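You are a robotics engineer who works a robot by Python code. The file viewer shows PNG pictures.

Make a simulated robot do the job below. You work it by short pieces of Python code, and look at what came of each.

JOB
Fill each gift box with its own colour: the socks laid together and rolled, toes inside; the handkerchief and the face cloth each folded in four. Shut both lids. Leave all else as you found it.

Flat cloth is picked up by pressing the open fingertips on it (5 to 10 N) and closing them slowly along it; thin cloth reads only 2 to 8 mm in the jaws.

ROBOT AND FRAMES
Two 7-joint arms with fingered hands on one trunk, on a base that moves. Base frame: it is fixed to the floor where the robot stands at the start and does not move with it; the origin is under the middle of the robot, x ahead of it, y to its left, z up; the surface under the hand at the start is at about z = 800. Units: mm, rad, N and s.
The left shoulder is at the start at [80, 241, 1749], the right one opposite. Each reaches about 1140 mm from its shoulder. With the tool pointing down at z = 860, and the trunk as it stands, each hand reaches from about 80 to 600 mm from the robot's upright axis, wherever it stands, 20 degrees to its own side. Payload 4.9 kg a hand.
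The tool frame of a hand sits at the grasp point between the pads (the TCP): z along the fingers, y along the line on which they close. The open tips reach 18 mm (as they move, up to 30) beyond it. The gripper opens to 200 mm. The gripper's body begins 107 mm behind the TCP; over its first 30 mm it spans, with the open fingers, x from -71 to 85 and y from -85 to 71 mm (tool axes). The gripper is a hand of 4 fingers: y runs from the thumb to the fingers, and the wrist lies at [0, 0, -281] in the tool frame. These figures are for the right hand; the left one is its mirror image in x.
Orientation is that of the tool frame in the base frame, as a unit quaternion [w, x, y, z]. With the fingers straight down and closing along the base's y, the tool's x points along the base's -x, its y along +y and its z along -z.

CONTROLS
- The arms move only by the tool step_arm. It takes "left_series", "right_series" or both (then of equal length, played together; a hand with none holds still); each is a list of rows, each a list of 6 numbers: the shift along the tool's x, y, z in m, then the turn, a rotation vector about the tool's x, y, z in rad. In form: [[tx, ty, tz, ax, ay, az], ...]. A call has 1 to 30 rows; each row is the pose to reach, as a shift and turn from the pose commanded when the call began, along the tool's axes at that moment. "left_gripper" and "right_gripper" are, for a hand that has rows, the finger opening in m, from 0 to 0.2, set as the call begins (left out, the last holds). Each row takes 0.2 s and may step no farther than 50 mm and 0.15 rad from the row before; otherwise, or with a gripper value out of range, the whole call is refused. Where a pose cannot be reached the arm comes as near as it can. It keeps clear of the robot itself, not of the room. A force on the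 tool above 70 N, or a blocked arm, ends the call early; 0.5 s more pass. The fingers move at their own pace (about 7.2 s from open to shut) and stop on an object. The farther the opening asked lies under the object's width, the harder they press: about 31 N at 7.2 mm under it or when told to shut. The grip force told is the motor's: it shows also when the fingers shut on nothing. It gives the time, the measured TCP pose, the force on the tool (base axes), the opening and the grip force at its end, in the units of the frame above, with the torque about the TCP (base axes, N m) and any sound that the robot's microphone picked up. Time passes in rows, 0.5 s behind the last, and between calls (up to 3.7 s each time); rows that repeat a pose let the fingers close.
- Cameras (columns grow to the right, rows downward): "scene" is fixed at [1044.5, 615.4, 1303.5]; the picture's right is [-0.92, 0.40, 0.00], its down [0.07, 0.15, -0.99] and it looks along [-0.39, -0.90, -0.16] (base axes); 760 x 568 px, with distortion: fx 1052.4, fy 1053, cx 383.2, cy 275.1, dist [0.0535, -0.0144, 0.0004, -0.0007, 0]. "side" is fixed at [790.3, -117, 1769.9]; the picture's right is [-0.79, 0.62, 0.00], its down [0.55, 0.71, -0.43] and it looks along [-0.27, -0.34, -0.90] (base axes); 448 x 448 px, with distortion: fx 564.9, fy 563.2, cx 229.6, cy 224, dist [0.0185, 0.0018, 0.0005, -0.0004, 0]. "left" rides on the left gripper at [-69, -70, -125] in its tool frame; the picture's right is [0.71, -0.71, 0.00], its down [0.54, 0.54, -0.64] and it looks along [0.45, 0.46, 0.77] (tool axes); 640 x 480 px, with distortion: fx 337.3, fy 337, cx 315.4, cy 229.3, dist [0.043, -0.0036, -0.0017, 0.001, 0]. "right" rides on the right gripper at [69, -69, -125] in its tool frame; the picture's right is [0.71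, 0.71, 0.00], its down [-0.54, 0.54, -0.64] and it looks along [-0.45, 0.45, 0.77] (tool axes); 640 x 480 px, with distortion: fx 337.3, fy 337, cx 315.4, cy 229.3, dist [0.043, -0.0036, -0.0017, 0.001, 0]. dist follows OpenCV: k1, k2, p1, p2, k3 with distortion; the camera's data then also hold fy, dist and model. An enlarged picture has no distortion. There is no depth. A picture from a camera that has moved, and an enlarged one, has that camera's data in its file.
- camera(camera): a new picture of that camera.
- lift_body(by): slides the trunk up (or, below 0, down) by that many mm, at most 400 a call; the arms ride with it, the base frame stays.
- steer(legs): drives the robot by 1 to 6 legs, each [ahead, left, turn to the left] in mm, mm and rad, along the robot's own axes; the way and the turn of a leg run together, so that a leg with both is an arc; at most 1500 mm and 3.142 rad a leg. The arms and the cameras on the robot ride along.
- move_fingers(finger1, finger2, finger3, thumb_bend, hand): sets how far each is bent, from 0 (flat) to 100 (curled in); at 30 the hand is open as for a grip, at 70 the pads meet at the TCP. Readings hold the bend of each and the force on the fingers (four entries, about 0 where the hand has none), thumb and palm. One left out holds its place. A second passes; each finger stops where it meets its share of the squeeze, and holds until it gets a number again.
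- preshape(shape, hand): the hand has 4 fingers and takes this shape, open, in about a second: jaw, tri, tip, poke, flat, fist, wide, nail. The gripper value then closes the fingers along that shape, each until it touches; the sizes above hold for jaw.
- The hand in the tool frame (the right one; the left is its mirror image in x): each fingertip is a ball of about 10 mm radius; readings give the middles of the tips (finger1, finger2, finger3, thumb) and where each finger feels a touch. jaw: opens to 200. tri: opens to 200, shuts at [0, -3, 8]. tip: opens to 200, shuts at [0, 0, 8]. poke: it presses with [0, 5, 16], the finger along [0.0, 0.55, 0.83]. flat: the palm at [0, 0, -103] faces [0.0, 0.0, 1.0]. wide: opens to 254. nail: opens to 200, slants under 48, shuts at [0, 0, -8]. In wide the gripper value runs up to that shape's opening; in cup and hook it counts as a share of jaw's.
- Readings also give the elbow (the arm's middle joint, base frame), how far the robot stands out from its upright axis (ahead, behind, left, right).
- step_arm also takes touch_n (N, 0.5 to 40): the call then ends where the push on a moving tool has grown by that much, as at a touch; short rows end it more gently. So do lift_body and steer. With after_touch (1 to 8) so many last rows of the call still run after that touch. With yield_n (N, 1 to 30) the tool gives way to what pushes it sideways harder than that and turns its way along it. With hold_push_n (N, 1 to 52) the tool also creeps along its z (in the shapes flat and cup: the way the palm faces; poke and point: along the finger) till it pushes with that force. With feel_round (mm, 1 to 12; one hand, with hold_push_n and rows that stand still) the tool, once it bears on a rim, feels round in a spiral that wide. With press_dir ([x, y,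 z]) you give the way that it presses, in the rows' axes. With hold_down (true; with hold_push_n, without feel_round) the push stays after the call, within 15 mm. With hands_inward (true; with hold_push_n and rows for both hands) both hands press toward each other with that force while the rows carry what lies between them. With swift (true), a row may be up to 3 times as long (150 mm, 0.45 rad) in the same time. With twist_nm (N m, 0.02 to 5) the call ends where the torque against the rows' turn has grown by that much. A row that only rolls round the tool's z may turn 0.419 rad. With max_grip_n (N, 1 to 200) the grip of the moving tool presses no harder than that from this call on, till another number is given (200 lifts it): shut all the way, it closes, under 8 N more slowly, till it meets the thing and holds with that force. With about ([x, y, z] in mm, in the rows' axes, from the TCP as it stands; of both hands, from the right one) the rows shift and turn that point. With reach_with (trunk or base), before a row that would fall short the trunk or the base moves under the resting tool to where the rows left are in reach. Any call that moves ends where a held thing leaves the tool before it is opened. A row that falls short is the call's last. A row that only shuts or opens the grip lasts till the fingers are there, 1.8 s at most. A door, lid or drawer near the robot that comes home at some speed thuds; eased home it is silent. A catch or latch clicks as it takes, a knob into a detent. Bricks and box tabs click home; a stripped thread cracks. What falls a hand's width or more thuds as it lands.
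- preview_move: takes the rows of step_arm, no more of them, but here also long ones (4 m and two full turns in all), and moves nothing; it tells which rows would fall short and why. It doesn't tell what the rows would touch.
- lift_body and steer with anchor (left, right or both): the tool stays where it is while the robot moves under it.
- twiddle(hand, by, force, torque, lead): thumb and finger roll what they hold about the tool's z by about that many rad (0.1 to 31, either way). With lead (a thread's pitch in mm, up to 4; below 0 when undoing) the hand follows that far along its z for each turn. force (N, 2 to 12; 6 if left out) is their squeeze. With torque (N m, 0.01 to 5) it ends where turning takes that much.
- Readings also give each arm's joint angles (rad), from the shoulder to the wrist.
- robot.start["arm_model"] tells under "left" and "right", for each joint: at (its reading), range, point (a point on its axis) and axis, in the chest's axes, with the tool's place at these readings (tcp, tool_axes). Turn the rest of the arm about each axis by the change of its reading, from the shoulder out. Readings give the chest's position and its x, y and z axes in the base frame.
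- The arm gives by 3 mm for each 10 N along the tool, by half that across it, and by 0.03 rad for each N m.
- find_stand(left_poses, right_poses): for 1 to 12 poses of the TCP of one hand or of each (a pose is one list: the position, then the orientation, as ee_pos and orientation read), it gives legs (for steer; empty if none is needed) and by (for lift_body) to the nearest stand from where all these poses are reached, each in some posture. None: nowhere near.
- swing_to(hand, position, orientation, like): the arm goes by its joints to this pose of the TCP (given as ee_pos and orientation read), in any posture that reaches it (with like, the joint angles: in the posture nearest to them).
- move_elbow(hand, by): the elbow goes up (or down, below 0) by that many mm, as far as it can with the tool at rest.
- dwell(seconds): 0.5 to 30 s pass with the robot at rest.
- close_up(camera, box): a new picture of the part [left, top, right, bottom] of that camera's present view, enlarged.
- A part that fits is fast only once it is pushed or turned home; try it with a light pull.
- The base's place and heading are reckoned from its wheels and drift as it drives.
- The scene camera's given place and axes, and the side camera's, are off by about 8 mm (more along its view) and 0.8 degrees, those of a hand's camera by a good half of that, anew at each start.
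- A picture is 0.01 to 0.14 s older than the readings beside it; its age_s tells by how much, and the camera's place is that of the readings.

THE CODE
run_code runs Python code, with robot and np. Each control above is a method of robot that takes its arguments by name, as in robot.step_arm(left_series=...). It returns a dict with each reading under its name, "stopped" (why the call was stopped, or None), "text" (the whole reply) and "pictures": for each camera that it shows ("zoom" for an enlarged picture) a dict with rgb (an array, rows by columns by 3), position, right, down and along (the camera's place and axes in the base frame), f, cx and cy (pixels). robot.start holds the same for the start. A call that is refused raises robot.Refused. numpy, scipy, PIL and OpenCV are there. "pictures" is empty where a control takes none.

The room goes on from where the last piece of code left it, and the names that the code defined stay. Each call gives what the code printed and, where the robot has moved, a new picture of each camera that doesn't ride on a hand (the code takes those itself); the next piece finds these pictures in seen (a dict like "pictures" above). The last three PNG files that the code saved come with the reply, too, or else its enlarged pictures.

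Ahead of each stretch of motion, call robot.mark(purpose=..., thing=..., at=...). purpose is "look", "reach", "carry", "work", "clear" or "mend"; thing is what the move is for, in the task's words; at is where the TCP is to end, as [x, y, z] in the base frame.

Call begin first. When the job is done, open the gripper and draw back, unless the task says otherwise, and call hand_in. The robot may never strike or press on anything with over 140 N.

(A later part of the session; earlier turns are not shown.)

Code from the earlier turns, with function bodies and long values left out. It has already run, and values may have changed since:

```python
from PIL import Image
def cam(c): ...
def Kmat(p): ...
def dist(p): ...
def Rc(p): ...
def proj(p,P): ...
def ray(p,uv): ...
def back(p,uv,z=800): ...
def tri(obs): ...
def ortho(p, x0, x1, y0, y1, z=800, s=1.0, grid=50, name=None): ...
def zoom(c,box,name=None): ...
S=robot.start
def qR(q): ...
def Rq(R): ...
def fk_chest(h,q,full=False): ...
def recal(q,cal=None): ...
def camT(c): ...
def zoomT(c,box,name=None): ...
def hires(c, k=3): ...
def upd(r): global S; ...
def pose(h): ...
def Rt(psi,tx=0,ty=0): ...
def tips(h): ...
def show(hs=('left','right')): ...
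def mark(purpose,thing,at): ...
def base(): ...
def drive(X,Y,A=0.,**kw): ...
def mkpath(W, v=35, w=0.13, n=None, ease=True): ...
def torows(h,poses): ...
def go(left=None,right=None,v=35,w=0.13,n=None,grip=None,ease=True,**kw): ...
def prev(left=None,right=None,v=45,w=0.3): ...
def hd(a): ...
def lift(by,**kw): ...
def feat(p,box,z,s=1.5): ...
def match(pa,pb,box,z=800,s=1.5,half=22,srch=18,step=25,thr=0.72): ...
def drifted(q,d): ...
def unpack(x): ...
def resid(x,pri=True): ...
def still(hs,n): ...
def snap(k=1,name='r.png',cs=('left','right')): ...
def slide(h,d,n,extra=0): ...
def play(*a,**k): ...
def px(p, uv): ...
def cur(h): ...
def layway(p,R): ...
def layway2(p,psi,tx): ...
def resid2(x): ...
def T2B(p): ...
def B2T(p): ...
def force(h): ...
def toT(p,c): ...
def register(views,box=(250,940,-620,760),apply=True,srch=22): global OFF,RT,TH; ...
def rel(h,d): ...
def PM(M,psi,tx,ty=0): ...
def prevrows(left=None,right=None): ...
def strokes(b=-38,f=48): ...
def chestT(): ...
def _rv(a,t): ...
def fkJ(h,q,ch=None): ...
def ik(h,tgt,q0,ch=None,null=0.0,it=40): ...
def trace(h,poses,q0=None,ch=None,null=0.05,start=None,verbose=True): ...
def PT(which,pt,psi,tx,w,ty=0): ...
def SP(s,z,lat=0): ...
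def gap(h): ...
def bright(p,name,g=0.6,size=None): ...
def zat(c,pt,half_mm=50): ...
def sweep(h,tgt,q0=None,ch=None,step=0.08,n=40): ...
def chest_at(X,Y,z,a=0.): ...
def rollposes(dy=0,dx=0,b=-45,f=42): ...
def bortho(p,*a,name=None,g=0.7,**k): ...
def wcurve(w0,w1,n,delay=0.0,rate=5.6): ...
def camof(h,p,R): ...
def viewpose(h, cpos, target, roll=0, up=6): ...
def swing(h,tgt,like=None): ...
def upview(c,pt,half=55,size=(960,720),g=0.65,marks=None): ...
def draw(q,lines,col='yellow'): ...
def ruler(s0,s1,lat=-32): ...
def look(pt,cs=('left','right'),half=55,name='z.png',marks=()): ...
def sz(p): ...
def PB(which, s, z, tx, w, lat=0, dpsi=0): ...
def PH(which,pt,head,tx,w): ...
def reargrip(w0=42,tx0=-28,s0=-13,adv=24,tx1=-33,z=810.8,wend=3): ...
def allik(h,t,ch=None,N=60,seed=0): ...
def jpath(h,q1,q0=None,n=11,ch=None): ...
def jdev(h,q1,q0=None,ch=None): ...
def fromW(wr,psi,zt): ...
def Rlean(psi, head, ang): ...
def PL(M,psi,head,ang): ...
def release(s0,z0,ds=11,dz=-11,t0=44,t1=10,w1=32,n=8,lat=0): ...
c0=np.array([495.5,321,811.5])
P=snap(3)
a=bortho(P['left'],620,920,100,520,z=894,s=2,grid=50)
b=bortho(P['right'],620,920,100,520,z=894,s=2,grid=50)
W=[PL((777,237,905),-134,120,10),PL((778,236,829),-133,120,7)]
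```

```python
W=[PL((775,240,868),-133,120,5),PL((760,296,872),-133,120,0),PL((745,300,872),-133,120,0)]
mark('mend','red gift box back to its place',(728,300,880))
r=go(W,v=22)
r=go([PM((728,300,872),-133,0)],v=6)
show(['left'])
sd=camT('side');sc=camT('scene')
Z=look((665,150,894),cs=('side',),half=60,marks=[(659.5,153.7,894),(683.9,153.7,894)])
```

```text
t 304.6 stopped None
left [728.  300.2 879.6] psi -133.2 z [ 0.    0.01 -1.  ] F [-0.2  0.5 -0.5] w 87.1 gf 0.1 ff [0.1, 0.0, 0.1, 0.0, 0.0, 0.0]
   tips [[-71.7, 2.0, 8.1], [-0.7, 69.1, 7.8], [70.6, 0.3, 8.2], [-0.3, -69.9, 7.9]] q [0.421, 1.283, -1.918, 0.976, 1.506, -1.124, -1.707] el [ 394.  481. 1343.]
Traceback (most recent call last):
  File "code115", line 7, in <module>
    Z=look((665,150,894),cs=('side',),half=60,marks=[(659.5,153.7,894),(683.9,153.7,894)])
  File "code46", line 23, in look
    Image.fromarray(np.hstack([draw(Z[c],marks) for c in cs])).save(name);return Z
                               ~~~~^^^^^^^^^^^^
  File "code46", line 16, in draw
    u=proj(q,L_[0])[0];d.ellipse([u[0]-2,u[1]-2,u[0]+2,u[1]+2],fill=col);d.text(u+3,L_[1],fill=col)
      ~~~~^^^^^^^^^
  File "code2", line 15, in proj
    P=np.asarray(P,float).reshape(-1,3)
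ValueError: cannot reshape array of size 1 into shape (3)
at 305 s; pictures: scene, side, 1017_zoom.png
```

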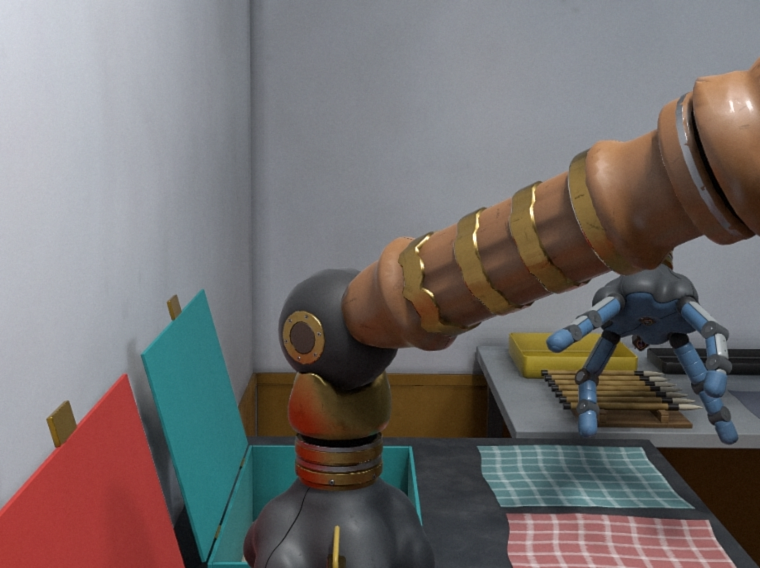

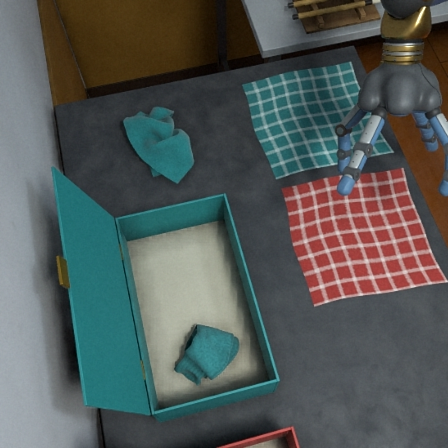

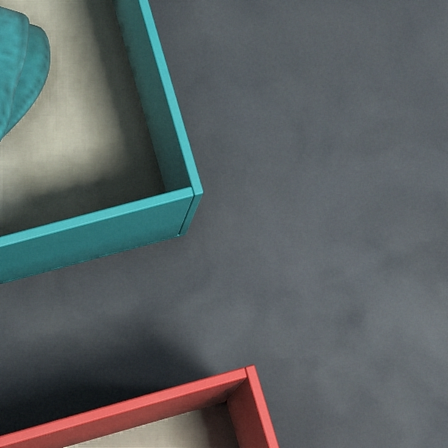

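```python
W=[PM((734,300,885),-133,0),PM((722,298,950),-125,0),PM((640,280,990),-95,0)]
mark('clear','out of the red box',W[-1][0])
r=go(W,v=32)
show(['left'])
Z=look((755,236,830),cs=('left',),half=120)
by=base()[1]
for th in (12,16,-16):
    WL=[PM((520,by+150,975),-40,0),PM((420,by+111,940),th,0)];WRr=[PM((410,by-190,965),60,-15),PM((420,by-111,940),th,0)]
    print(th);r=prev(WL,WRr)
print(B2T(np.zeros(3)))
hs=hires('side',3);a=bortho(hs,250,900,-640,30,z=800,s=2,grid=50,name='o.png')
```

```text
t 306.9 stopped None
left [639.3 280.3 998. ] psi -95.1 z [-0.  0. -1.] F [-1.1  1.3 -0.1] w 83.5 gf 0.1 ff [0.1, 0.0, 0.0, 0.0, 0.0, 0.0]
   tips [[-71.0, -0.7, 9.0], [0.5, 70.2, 7.4], [70.6, 0.3, 8.2], [-0.3, -69.9, 7.9]] q [0.625, 1.473, -1.913, 1.538, 1.475, -1.225, -0.714] el [ 373.  571. 1424.]
12
every row is in reach
left fingertips at the last pose, as now bent (base frame): [[457.0, -44.0, 937.0], [540.0, 10.0, 939.0], [486.0, 93.0, 939.0], [403.0, 39.0, 938.0]]
right fingertips at the last pose, as now bent (base frame): [[411.0, -36.0, 961.0], [470.0, -196.0, 940.0], [353.0, -321.0, 961.0], [294.0, -160.0, 940.0]]
16
every row is in reach
left fingertips at the last pose, as now bent (base frame): [[462.0, -44.0, 937.0], [541.0, 15.0, 939.0], [481.0, 94.0, 939.0], [402.0, 35.0, 938.0]]
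right fingertips at the last pose, as now bent (base frame): [[401.0, -34.0, 961.0], [471.0, -190.0, 940.0], [363.0, -323.0, 961.0], [293.0, -166.0, 940.0]]
-16
every row is in reach
left fingertips at the last pose, as now bent (base frame): [[426.0, -29.0, 937.0], [525.0, -20.0, 939.0], [516.0, 79.0, 939.0], [418.0, 70.0, 938.0]]
right fingertips at the last pose, as now bent (base frame): [[475.0, -66.0, 961.0], [452.0, -235.0, 940.0], [289.0, -290.0, 961.0], [313.0, -120.0, 940.0]]
[-1.53802609 -2.3520632   0.        ]
at 307 s; pictures: scene, side, z.png, o.png
```

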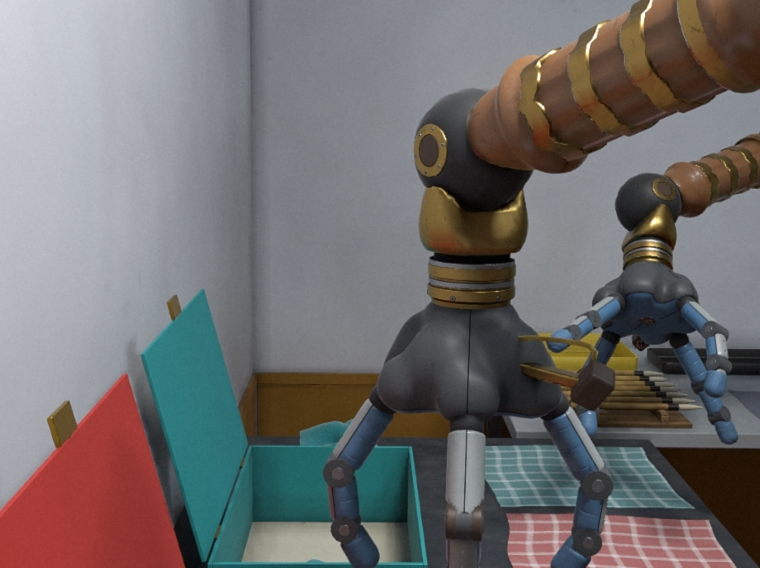

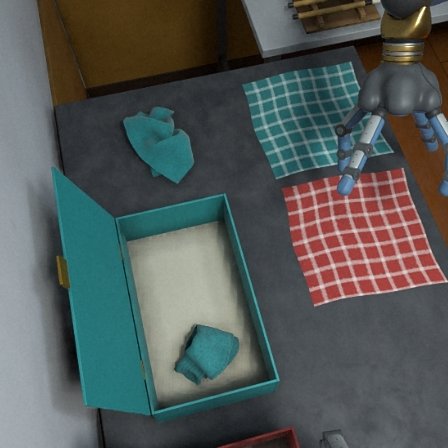

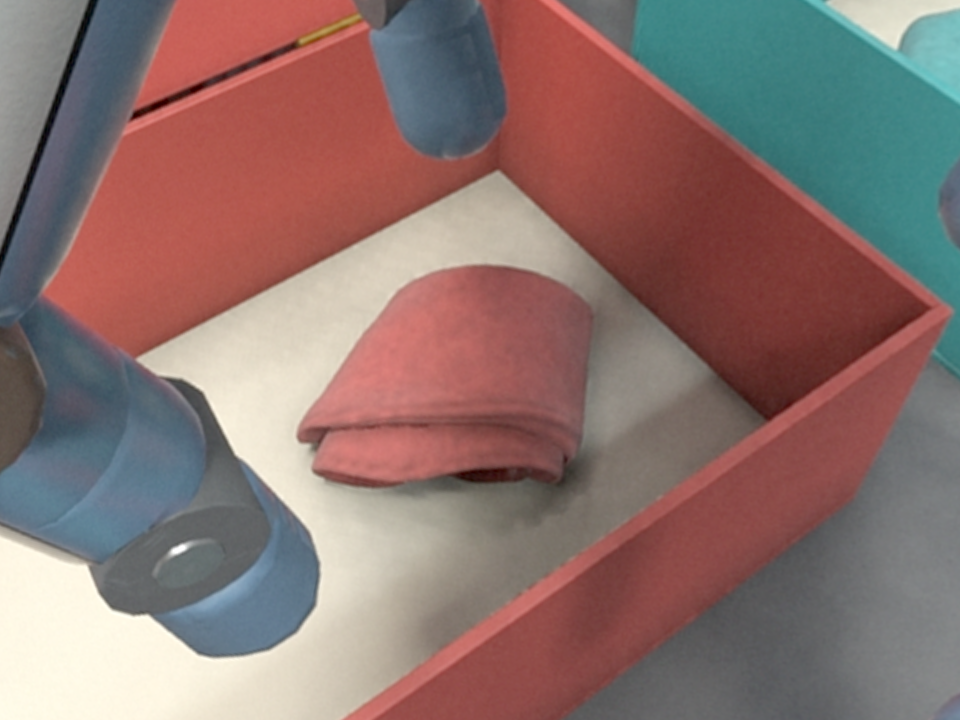

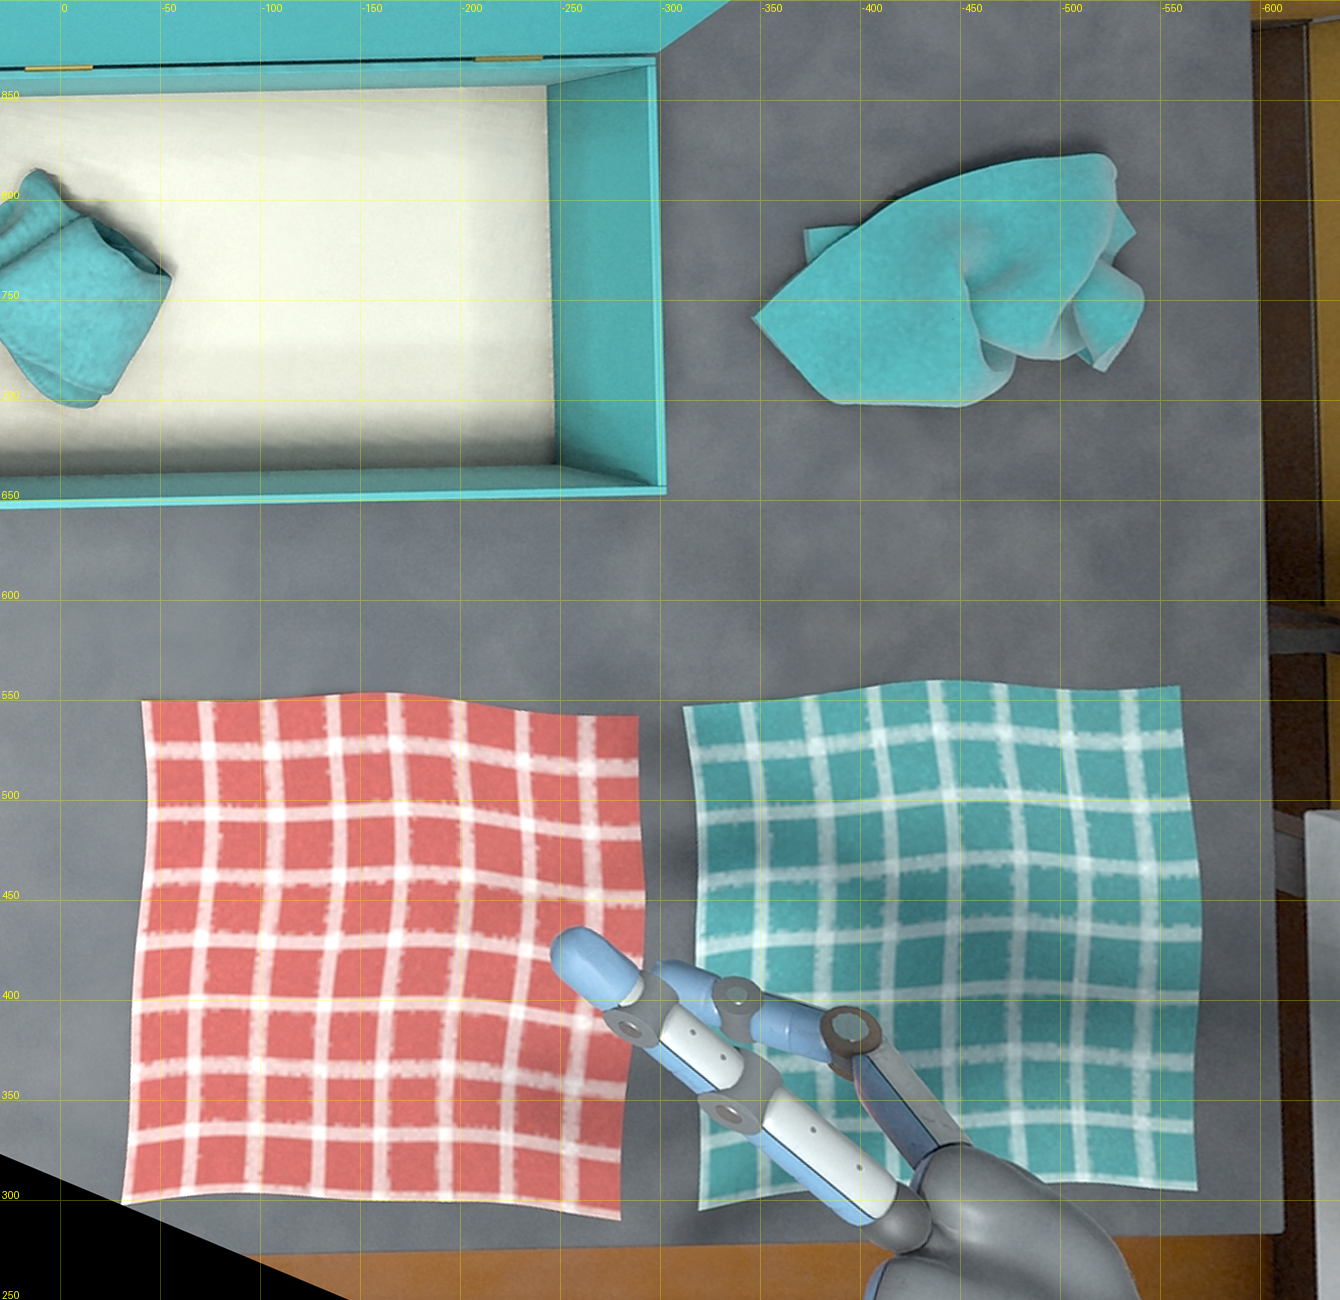

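```python
sd=camT('side');sc=camT('scene')
print('near corner',tri([(sd,(264,52)),(sc,(514,432))]))
z=tri([(sd,(264,52)),(sc,(514,432))])[0][2]
for uv in [(264,52),(360,30),(447,10)]: print(back(sd,uv,z).round())
print(S['stands out'],S['left_elbow'])
P=snap(3)
ims=[np.array(Image.fromarray(robot.start['pictures'][c]['rgb']).resize((640,480))) for c in robot.start['pictures']]
Image.fromarray(np.vstack([np.hstack(ims[:2]),np.hstack(ims[2:4])])).save('s.png')
```

```text
near corner (array([ 490.1, -657. ,  776.9]), array([10.2, 10.2]))
[[ 479. -659.  777.]]
[[ 242. -674.  777.]]
[[  18. -687.  777.]]
[830.0, 300.0, 550.0, 750.0] [574.0, 374.0, 1424.0]
at 307 s; pictures: r.png, s.png
```

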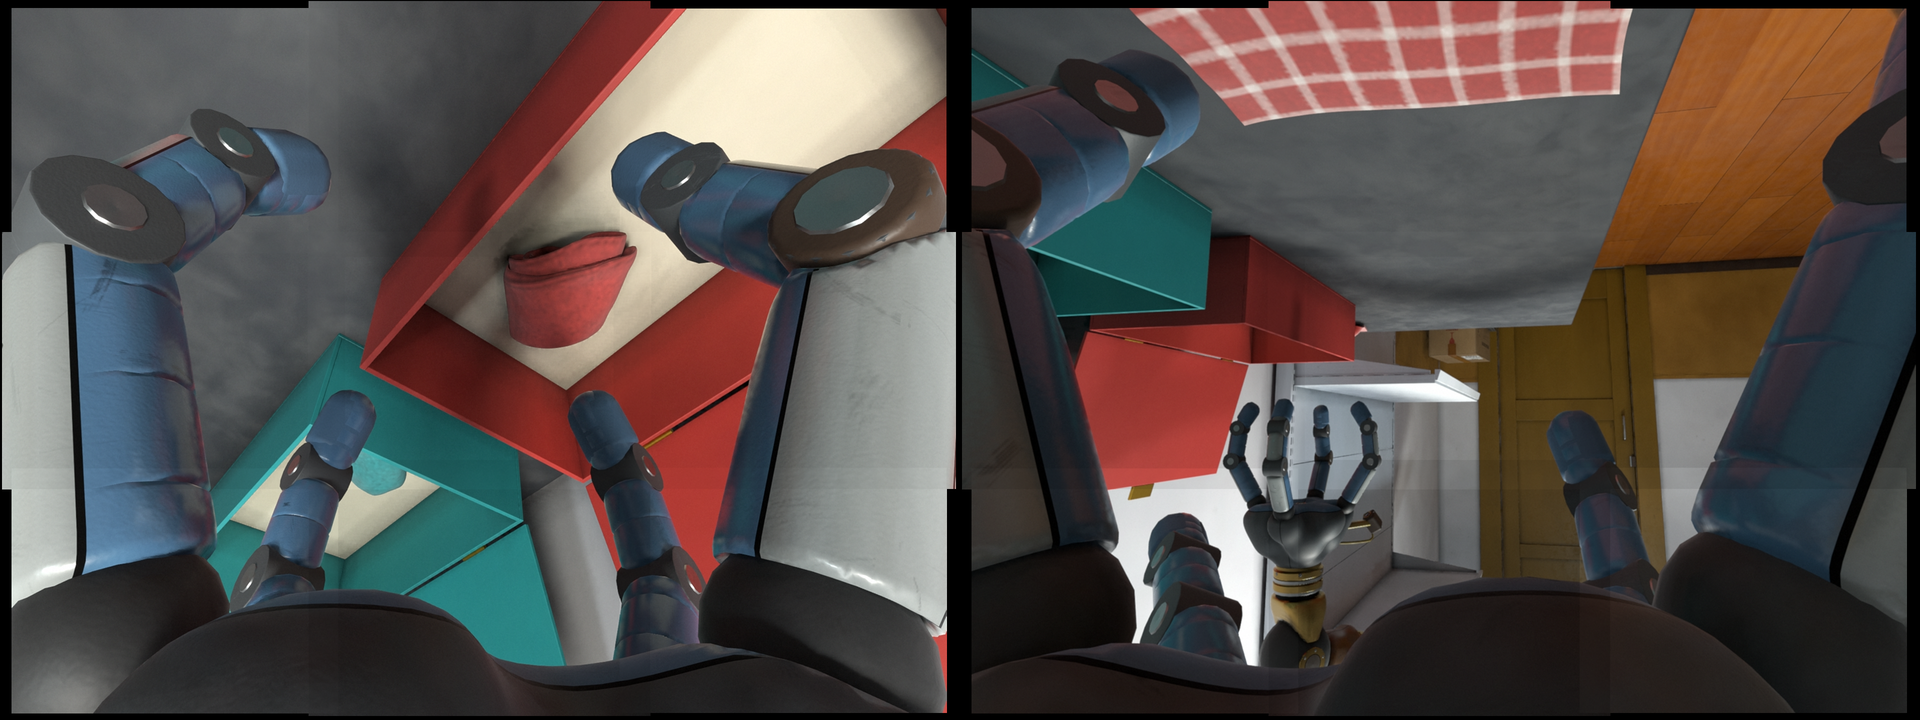

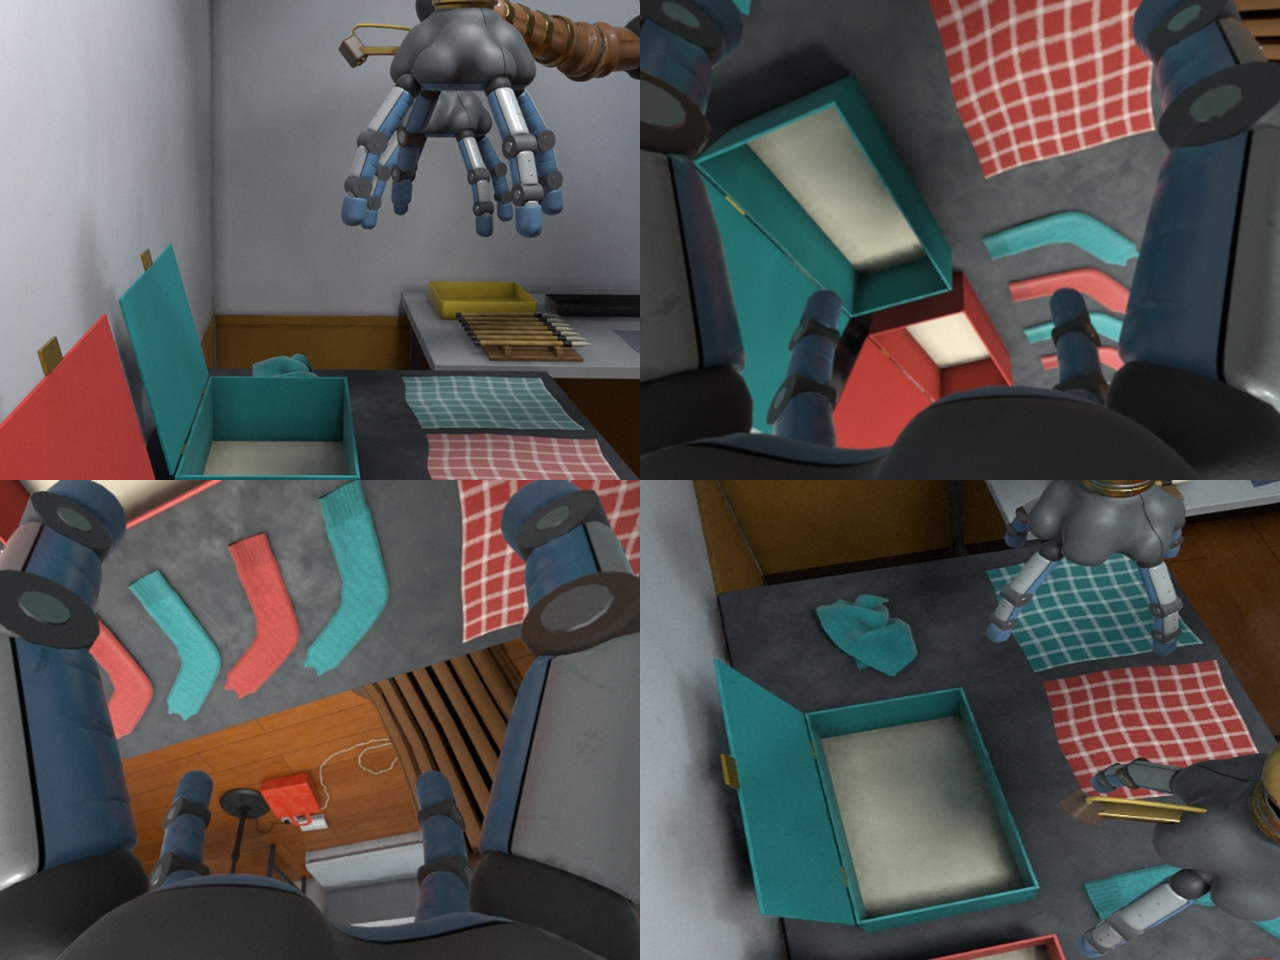

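```python
ch=chest_at(-60,-290,1483)
TH_=14
def hk(y,xs):   # fold-one path of one hand
    return [PM((x,y,z),TH_,t) for x,z,t in xs]
xs=[(425,880,0),(425,811,0),(470,870,0),(535,925,-5),(490,905,-18),(440,860,-30),(400,826,-35)]
for h,y,q0 in (('left',-330,[0.4,1.2,-1.9,1.7,1.1,-1.3,1.4]),('right',-556,[0.9,1.3,-2.1,1.8,1.2,-1.1,0.4])):
    Ws=hk(y,xs);q,mg,e,pts=ik(h,Ws[0],q0,ch,null=0.05,it=80);print(h);_=trace(h,Ws,q0=q,ch=ch)
```

```text
left
0 [ 0.41  1.11 -1.95  1.84  1.02 -1.38  1.82] mg 0.62 j3 e 0.000 el [ 393.   71. 1270.]
1 [ 0.39  1.03 -2.    1.71  0.95 -1.29  1.77] mg 0.57 j3 e 0.000 el [ 376.   59. 1237.]
2 [ 0.39  1.1  -1.9   1.72  1.04 -1.35  1.71] mg 0.65 j6 e 0.000 el [ 394.   63. 1268.]
3 [ 0.36  1.19 -1.84  1.69  1.07 -1.39  1.69] mg 0.62 j6 e 0.000 el [ 417.   56. 1309.]
4 [ 0.33  1.18 -1.98  1.87  0.77 -1.45  1.98] mg 0.55 j6 e 0.000 el [ 413.   47. 1296.]
5 [ 0.25  1.08 -2.13  1.91  0.46 -1.59  2.21] mg 0.42 j6 e 0.000 el [ 397.   12. 1253.]
6 [ 0.21  0.98 -2.21  1.88  0.31 -1.67  2.29] mg 0.34 j6 e 0.000 el [ 373.   -7. 1213.]
right
0 [ 1.14  1.21 -2.13  2.05  0.97 -1.29  0.86] mg 0.43 j3 e 0.000 el [ 219. -889. 1305.]
1 [ 1.15  1.09 -2.18  1.92  0.88 -1.24  0.8 ] mg 0.38 j3 e 0.000 el [ 206. -870. 1259.]
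2 [ 1.1   1.14 -2.04  1.93  0.99 -1.33  0.76] mg 0.52 j3 e 0.000 el [ 229. -870. 1281.]
3 [ 1.06  1.19 -1.92  1.91  1.03 -1.32  0.73] mg 0.64 j3 e 0.000 el [ 250. -871. 1306.]
4 [ 1.29  1.13 -2.1   2.12  0.68 -1.18  0.83] mg 0.45 j4 e 0.000 el [ 161. -901. 1274.]
5 [ 1.52  1.06 -2.38  2.18  0.25 -0.97  0.93] mg 0.19 j3 e 0.000 el [  64. -906. 1241.]
6 [ 1.6   1.06 -2.56  2.15 -0.03 -0.85  1.09] mg 0.01 j3 e 0.000 el [  27. -906. 1238.]
at 307 s; pictures: none, as the robot has not moved
```

```python
xs=[(425,880,0),(425,811,0),(400,865,0),(350,922,0),(390,905,10),(440,862,25),(485,826,35)]
for h,y,q0 in (('left',-330,[0.4,1.2,-1.9,1.7,1.1,-1.3,1.4]),('right',-556,[0.9,1.3,-2.1,1.8,1.2,-1.1,0.4])):
    Ws=hk(y,xs);q,mg,e,pts=ik(h,Ws[0],q0,ch,null=0.05,it=80);o=trace(h,Ws,q0=q,ch=ch,verbose=False);print(h,[round(a[1],2) for a in o])
mark('reach','teal handkerchief',(425,-330,880))
r=drive(-60,-290)
P=snap(3);register([P['left'],P['right']])
show(['left','right']);print(base())
```

```text
left [np.float64(0.62), np.float64(0.57), np.float64(0.59), np.float64(0.51), np.float64(0.63), np.float64(0.63), np.float64(0.55)]
right [np.float64(0.43), np.float64(0.38), np.float64(0.41), np.float64(0.28), np.float64(0.49), np.float64(0.48), np.float64(0.42)]
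base [-6.03660e+01 -2.80685e+02  7.00000e-03] None
register n 72 inl 48 shift [ 0.6 -2.1 -1.3] at [ 649. -207.] spread [188. 221.]
t 310.0 stopped None
left [ 665.9 -100.2  998. ] psi -94.9 z [-0.  0. -1.] F [-1.1  1.6  0.3] w 83.5 gf 0.1 ff [0.0, 0.0, 0.0, 0.0, 0.1, 0.0]
   tips [[-71.0, -0.7, 9.0], [0.5, 70.2, 7.4], [70.6, 0.3, 8.2], [-0.3, -69.9, 7.9]] q [0.623, 1.471, -1.911, 1.534, 1.477, -1.227, -0.719] el [ 398.  190. 1424.]
right [ 426.5 -565.6  976.9] psi 117.2 z [ 0.12  0.65 -0.75] F [1.3 0.2 0.2] w 158.0 gf 0.1 ff [0.0, 0.0, 0.0, 0.0, 0.0, 0.0]
   tips [[145.8, -0.5, -12.8], [0.6, 89.9, 8.1], [-145.9, 0.0, -12.8], [-0.9, -89.4, 8.2]] q [1.62, 1.222, -2.063, 2.047, 1.665, -0.895, -1.892] el [  42. -937. 1310.]
(np.float64(-59.817841457452126), np.float64(-281.8840723825168), np.float64(0.006069439505523799))
at 310 s; pictures: scene, side, r.png
```

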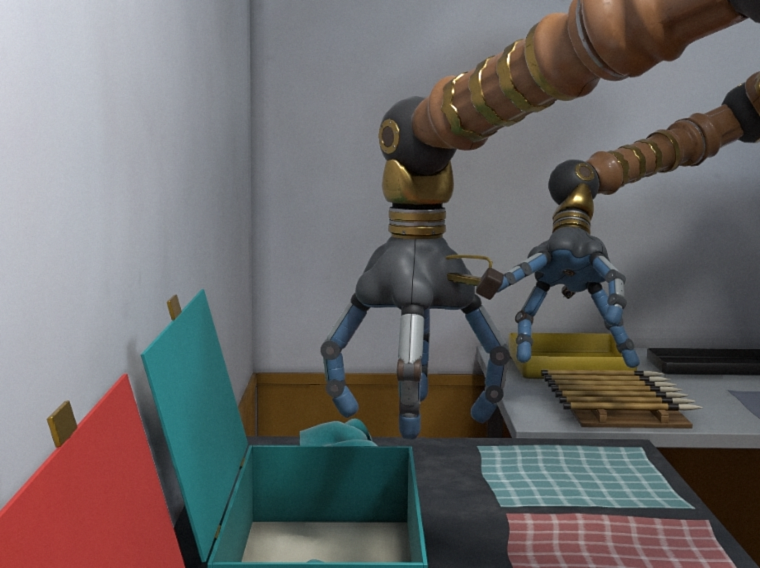

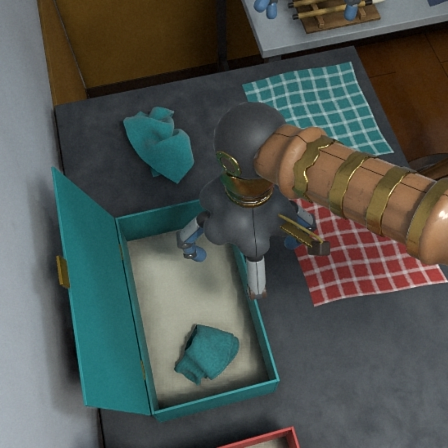

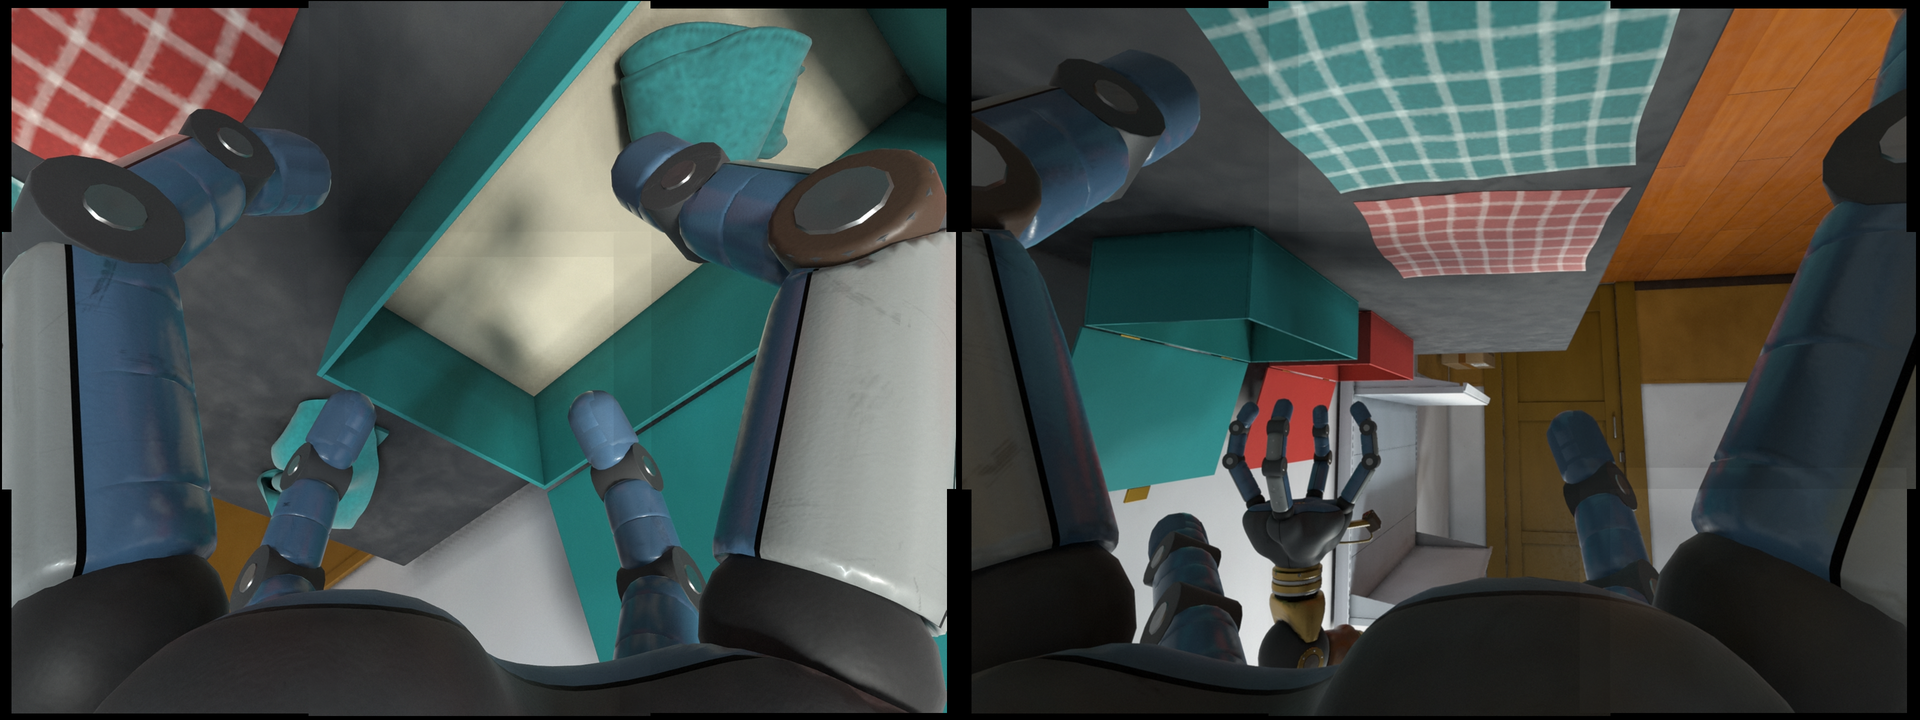

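```python
Z=look((380,-760,800),cs=('side','scene'),half=130)
hs=hires('side',3)
sd=camT('side');sc=camT('scene')
print(tri([(sd,(299,33)),(sc,(580,427))]),tri([(sd,(380,20)),(sc,(691,428))]))
a=bortho(P['right'],270,600,-620,-270,z=801,s=2.5,grid=25);b=bortho(hs,270,600,-620,-270,z=801,s=2.5,grid=25)
Image.fromarray(np.hstack([a,b])).save('o.png')
```

```text
(array([ 383.7, -703.3,  769.6]), array([1.8, 1.8])) (array([ 196.4, -692.2,  775.4]), array([10.5, 10.5]))
at 310 s; pictures: z.png, o.png
```

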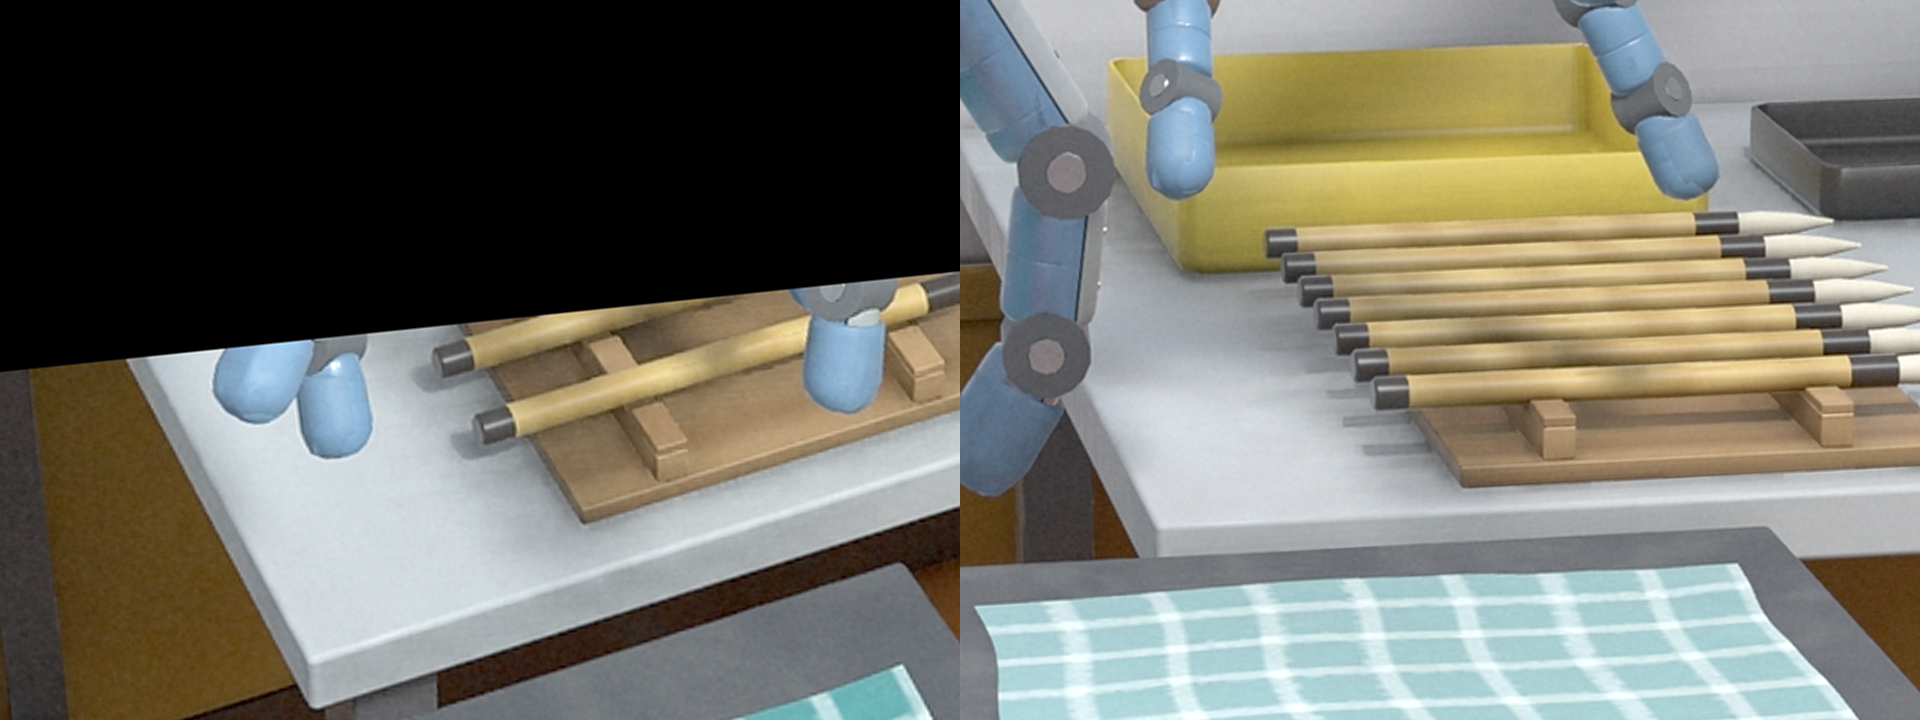

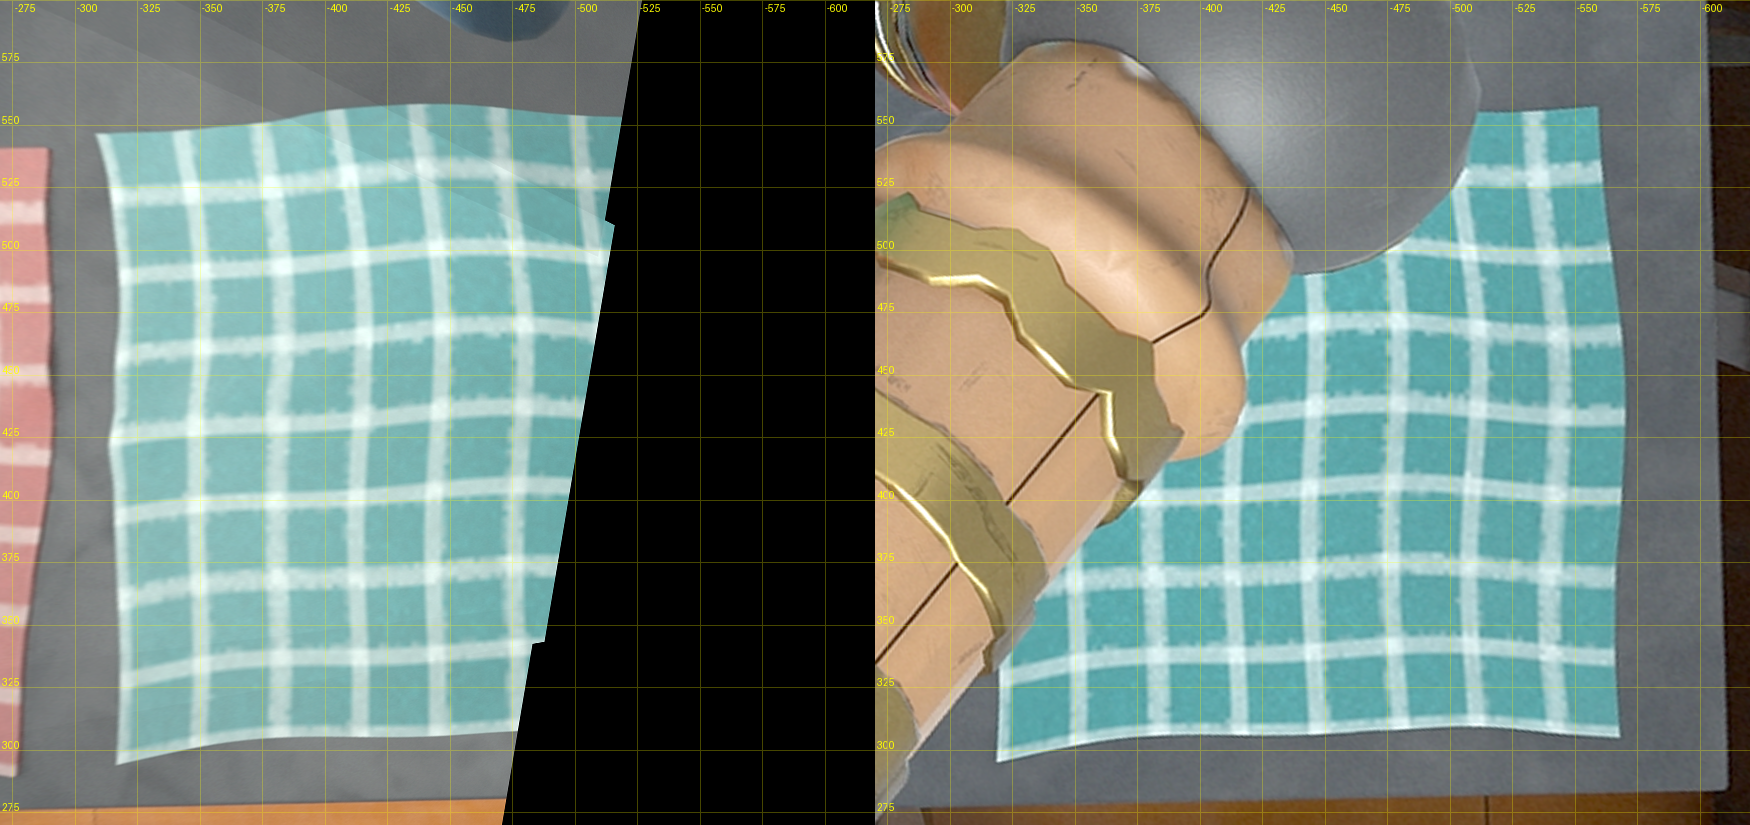

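```python
pL=np.array([422,-333,0.]);pR=np.array([431,-551,0.]);Y1=16.3
WL=[PM((540,-165,975),-35,0),PM((440,-245,930),Y1,0),PM(pL+[0,0,862],Y1,0)]
WRr=[PM((430,-590,965),60,-18),PM((431,-585,930),Y1,0),PM(pR+[0,0,862],Y1,0)]
r=prev(WL,WRr)
if 'every row' in r['text']:
    mark('reach','teal handkerchief: middle line',WL[-1][0])
    r=go(WL,WRr,v=35,w=0.14,grip={'left':46,'right':46},max_grip_n=14)
show(['left','right'])
P=snap(3)
a=bortho(P['left'],270,600,-620,-270,z=801,s=2.5,grid=25);b=bortho(P['right'],270,600,-620,-270,z=801,s=2.5,grid=25)
Image.fromarray(np.hstack([a,b])).save('o.png')
```

```text
every row is in reach
left fingertips at the last pose, as now bent (base frame): [[246.0, -540.0, 861.0], [325.0, -480.0, 861.0], [264.0, -402.0, 861.0], [186.0, -462.0, 861.0]]
right fingertips at the last pose, as now bent (base frame): [[196.0, -529.0, 883.0], [266.0, -684.0, 862.0], [158.0, -817.0, 883.0], [88.0, -661.0, 862.0]]
t 315.3 stopped None
left [ 421.7 -332.1  869.8] psi 16.4 z [ 0.  0. -1.] F [-0.3  1.8  1.6] w 46.1 gf 0.0 ff [0.1, 0.1, 0.0, 0.0, 0.0, 0.0]
   tips [[-145.7, -0.8, -12.8], [0.4, 31.8, 7.1], [145.5, -0.1, -12.3], [0.3, -31.6, 8.1]] q [0.389, 1.052, -1.932, 1.82, 0.965, -1.393, 1.861] el [ 383.   72. 1248.]
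right [ 431.2 -548.8  870.3] psi 16.4 z [-0.  0. -1.] F [ 2.7  0.2 -0.2] w 44.3 gf 0.0 ff [0.0, 0.1, 0.0, 0.1, 0.0, 0.0]
   tips [[145.5, 0.1, -12.8], [0.7, 31.8, 7.9], [-142.6, -0.4, -10.3], [0.3, -32.8, 6.9]] q [1.295, 0.974, -2.04, 2.035, 0.831, -1.487, 0.642] el [ 157. -857. 1215.]
at 315 s; pictures: scene, side, r.png, o.png
```

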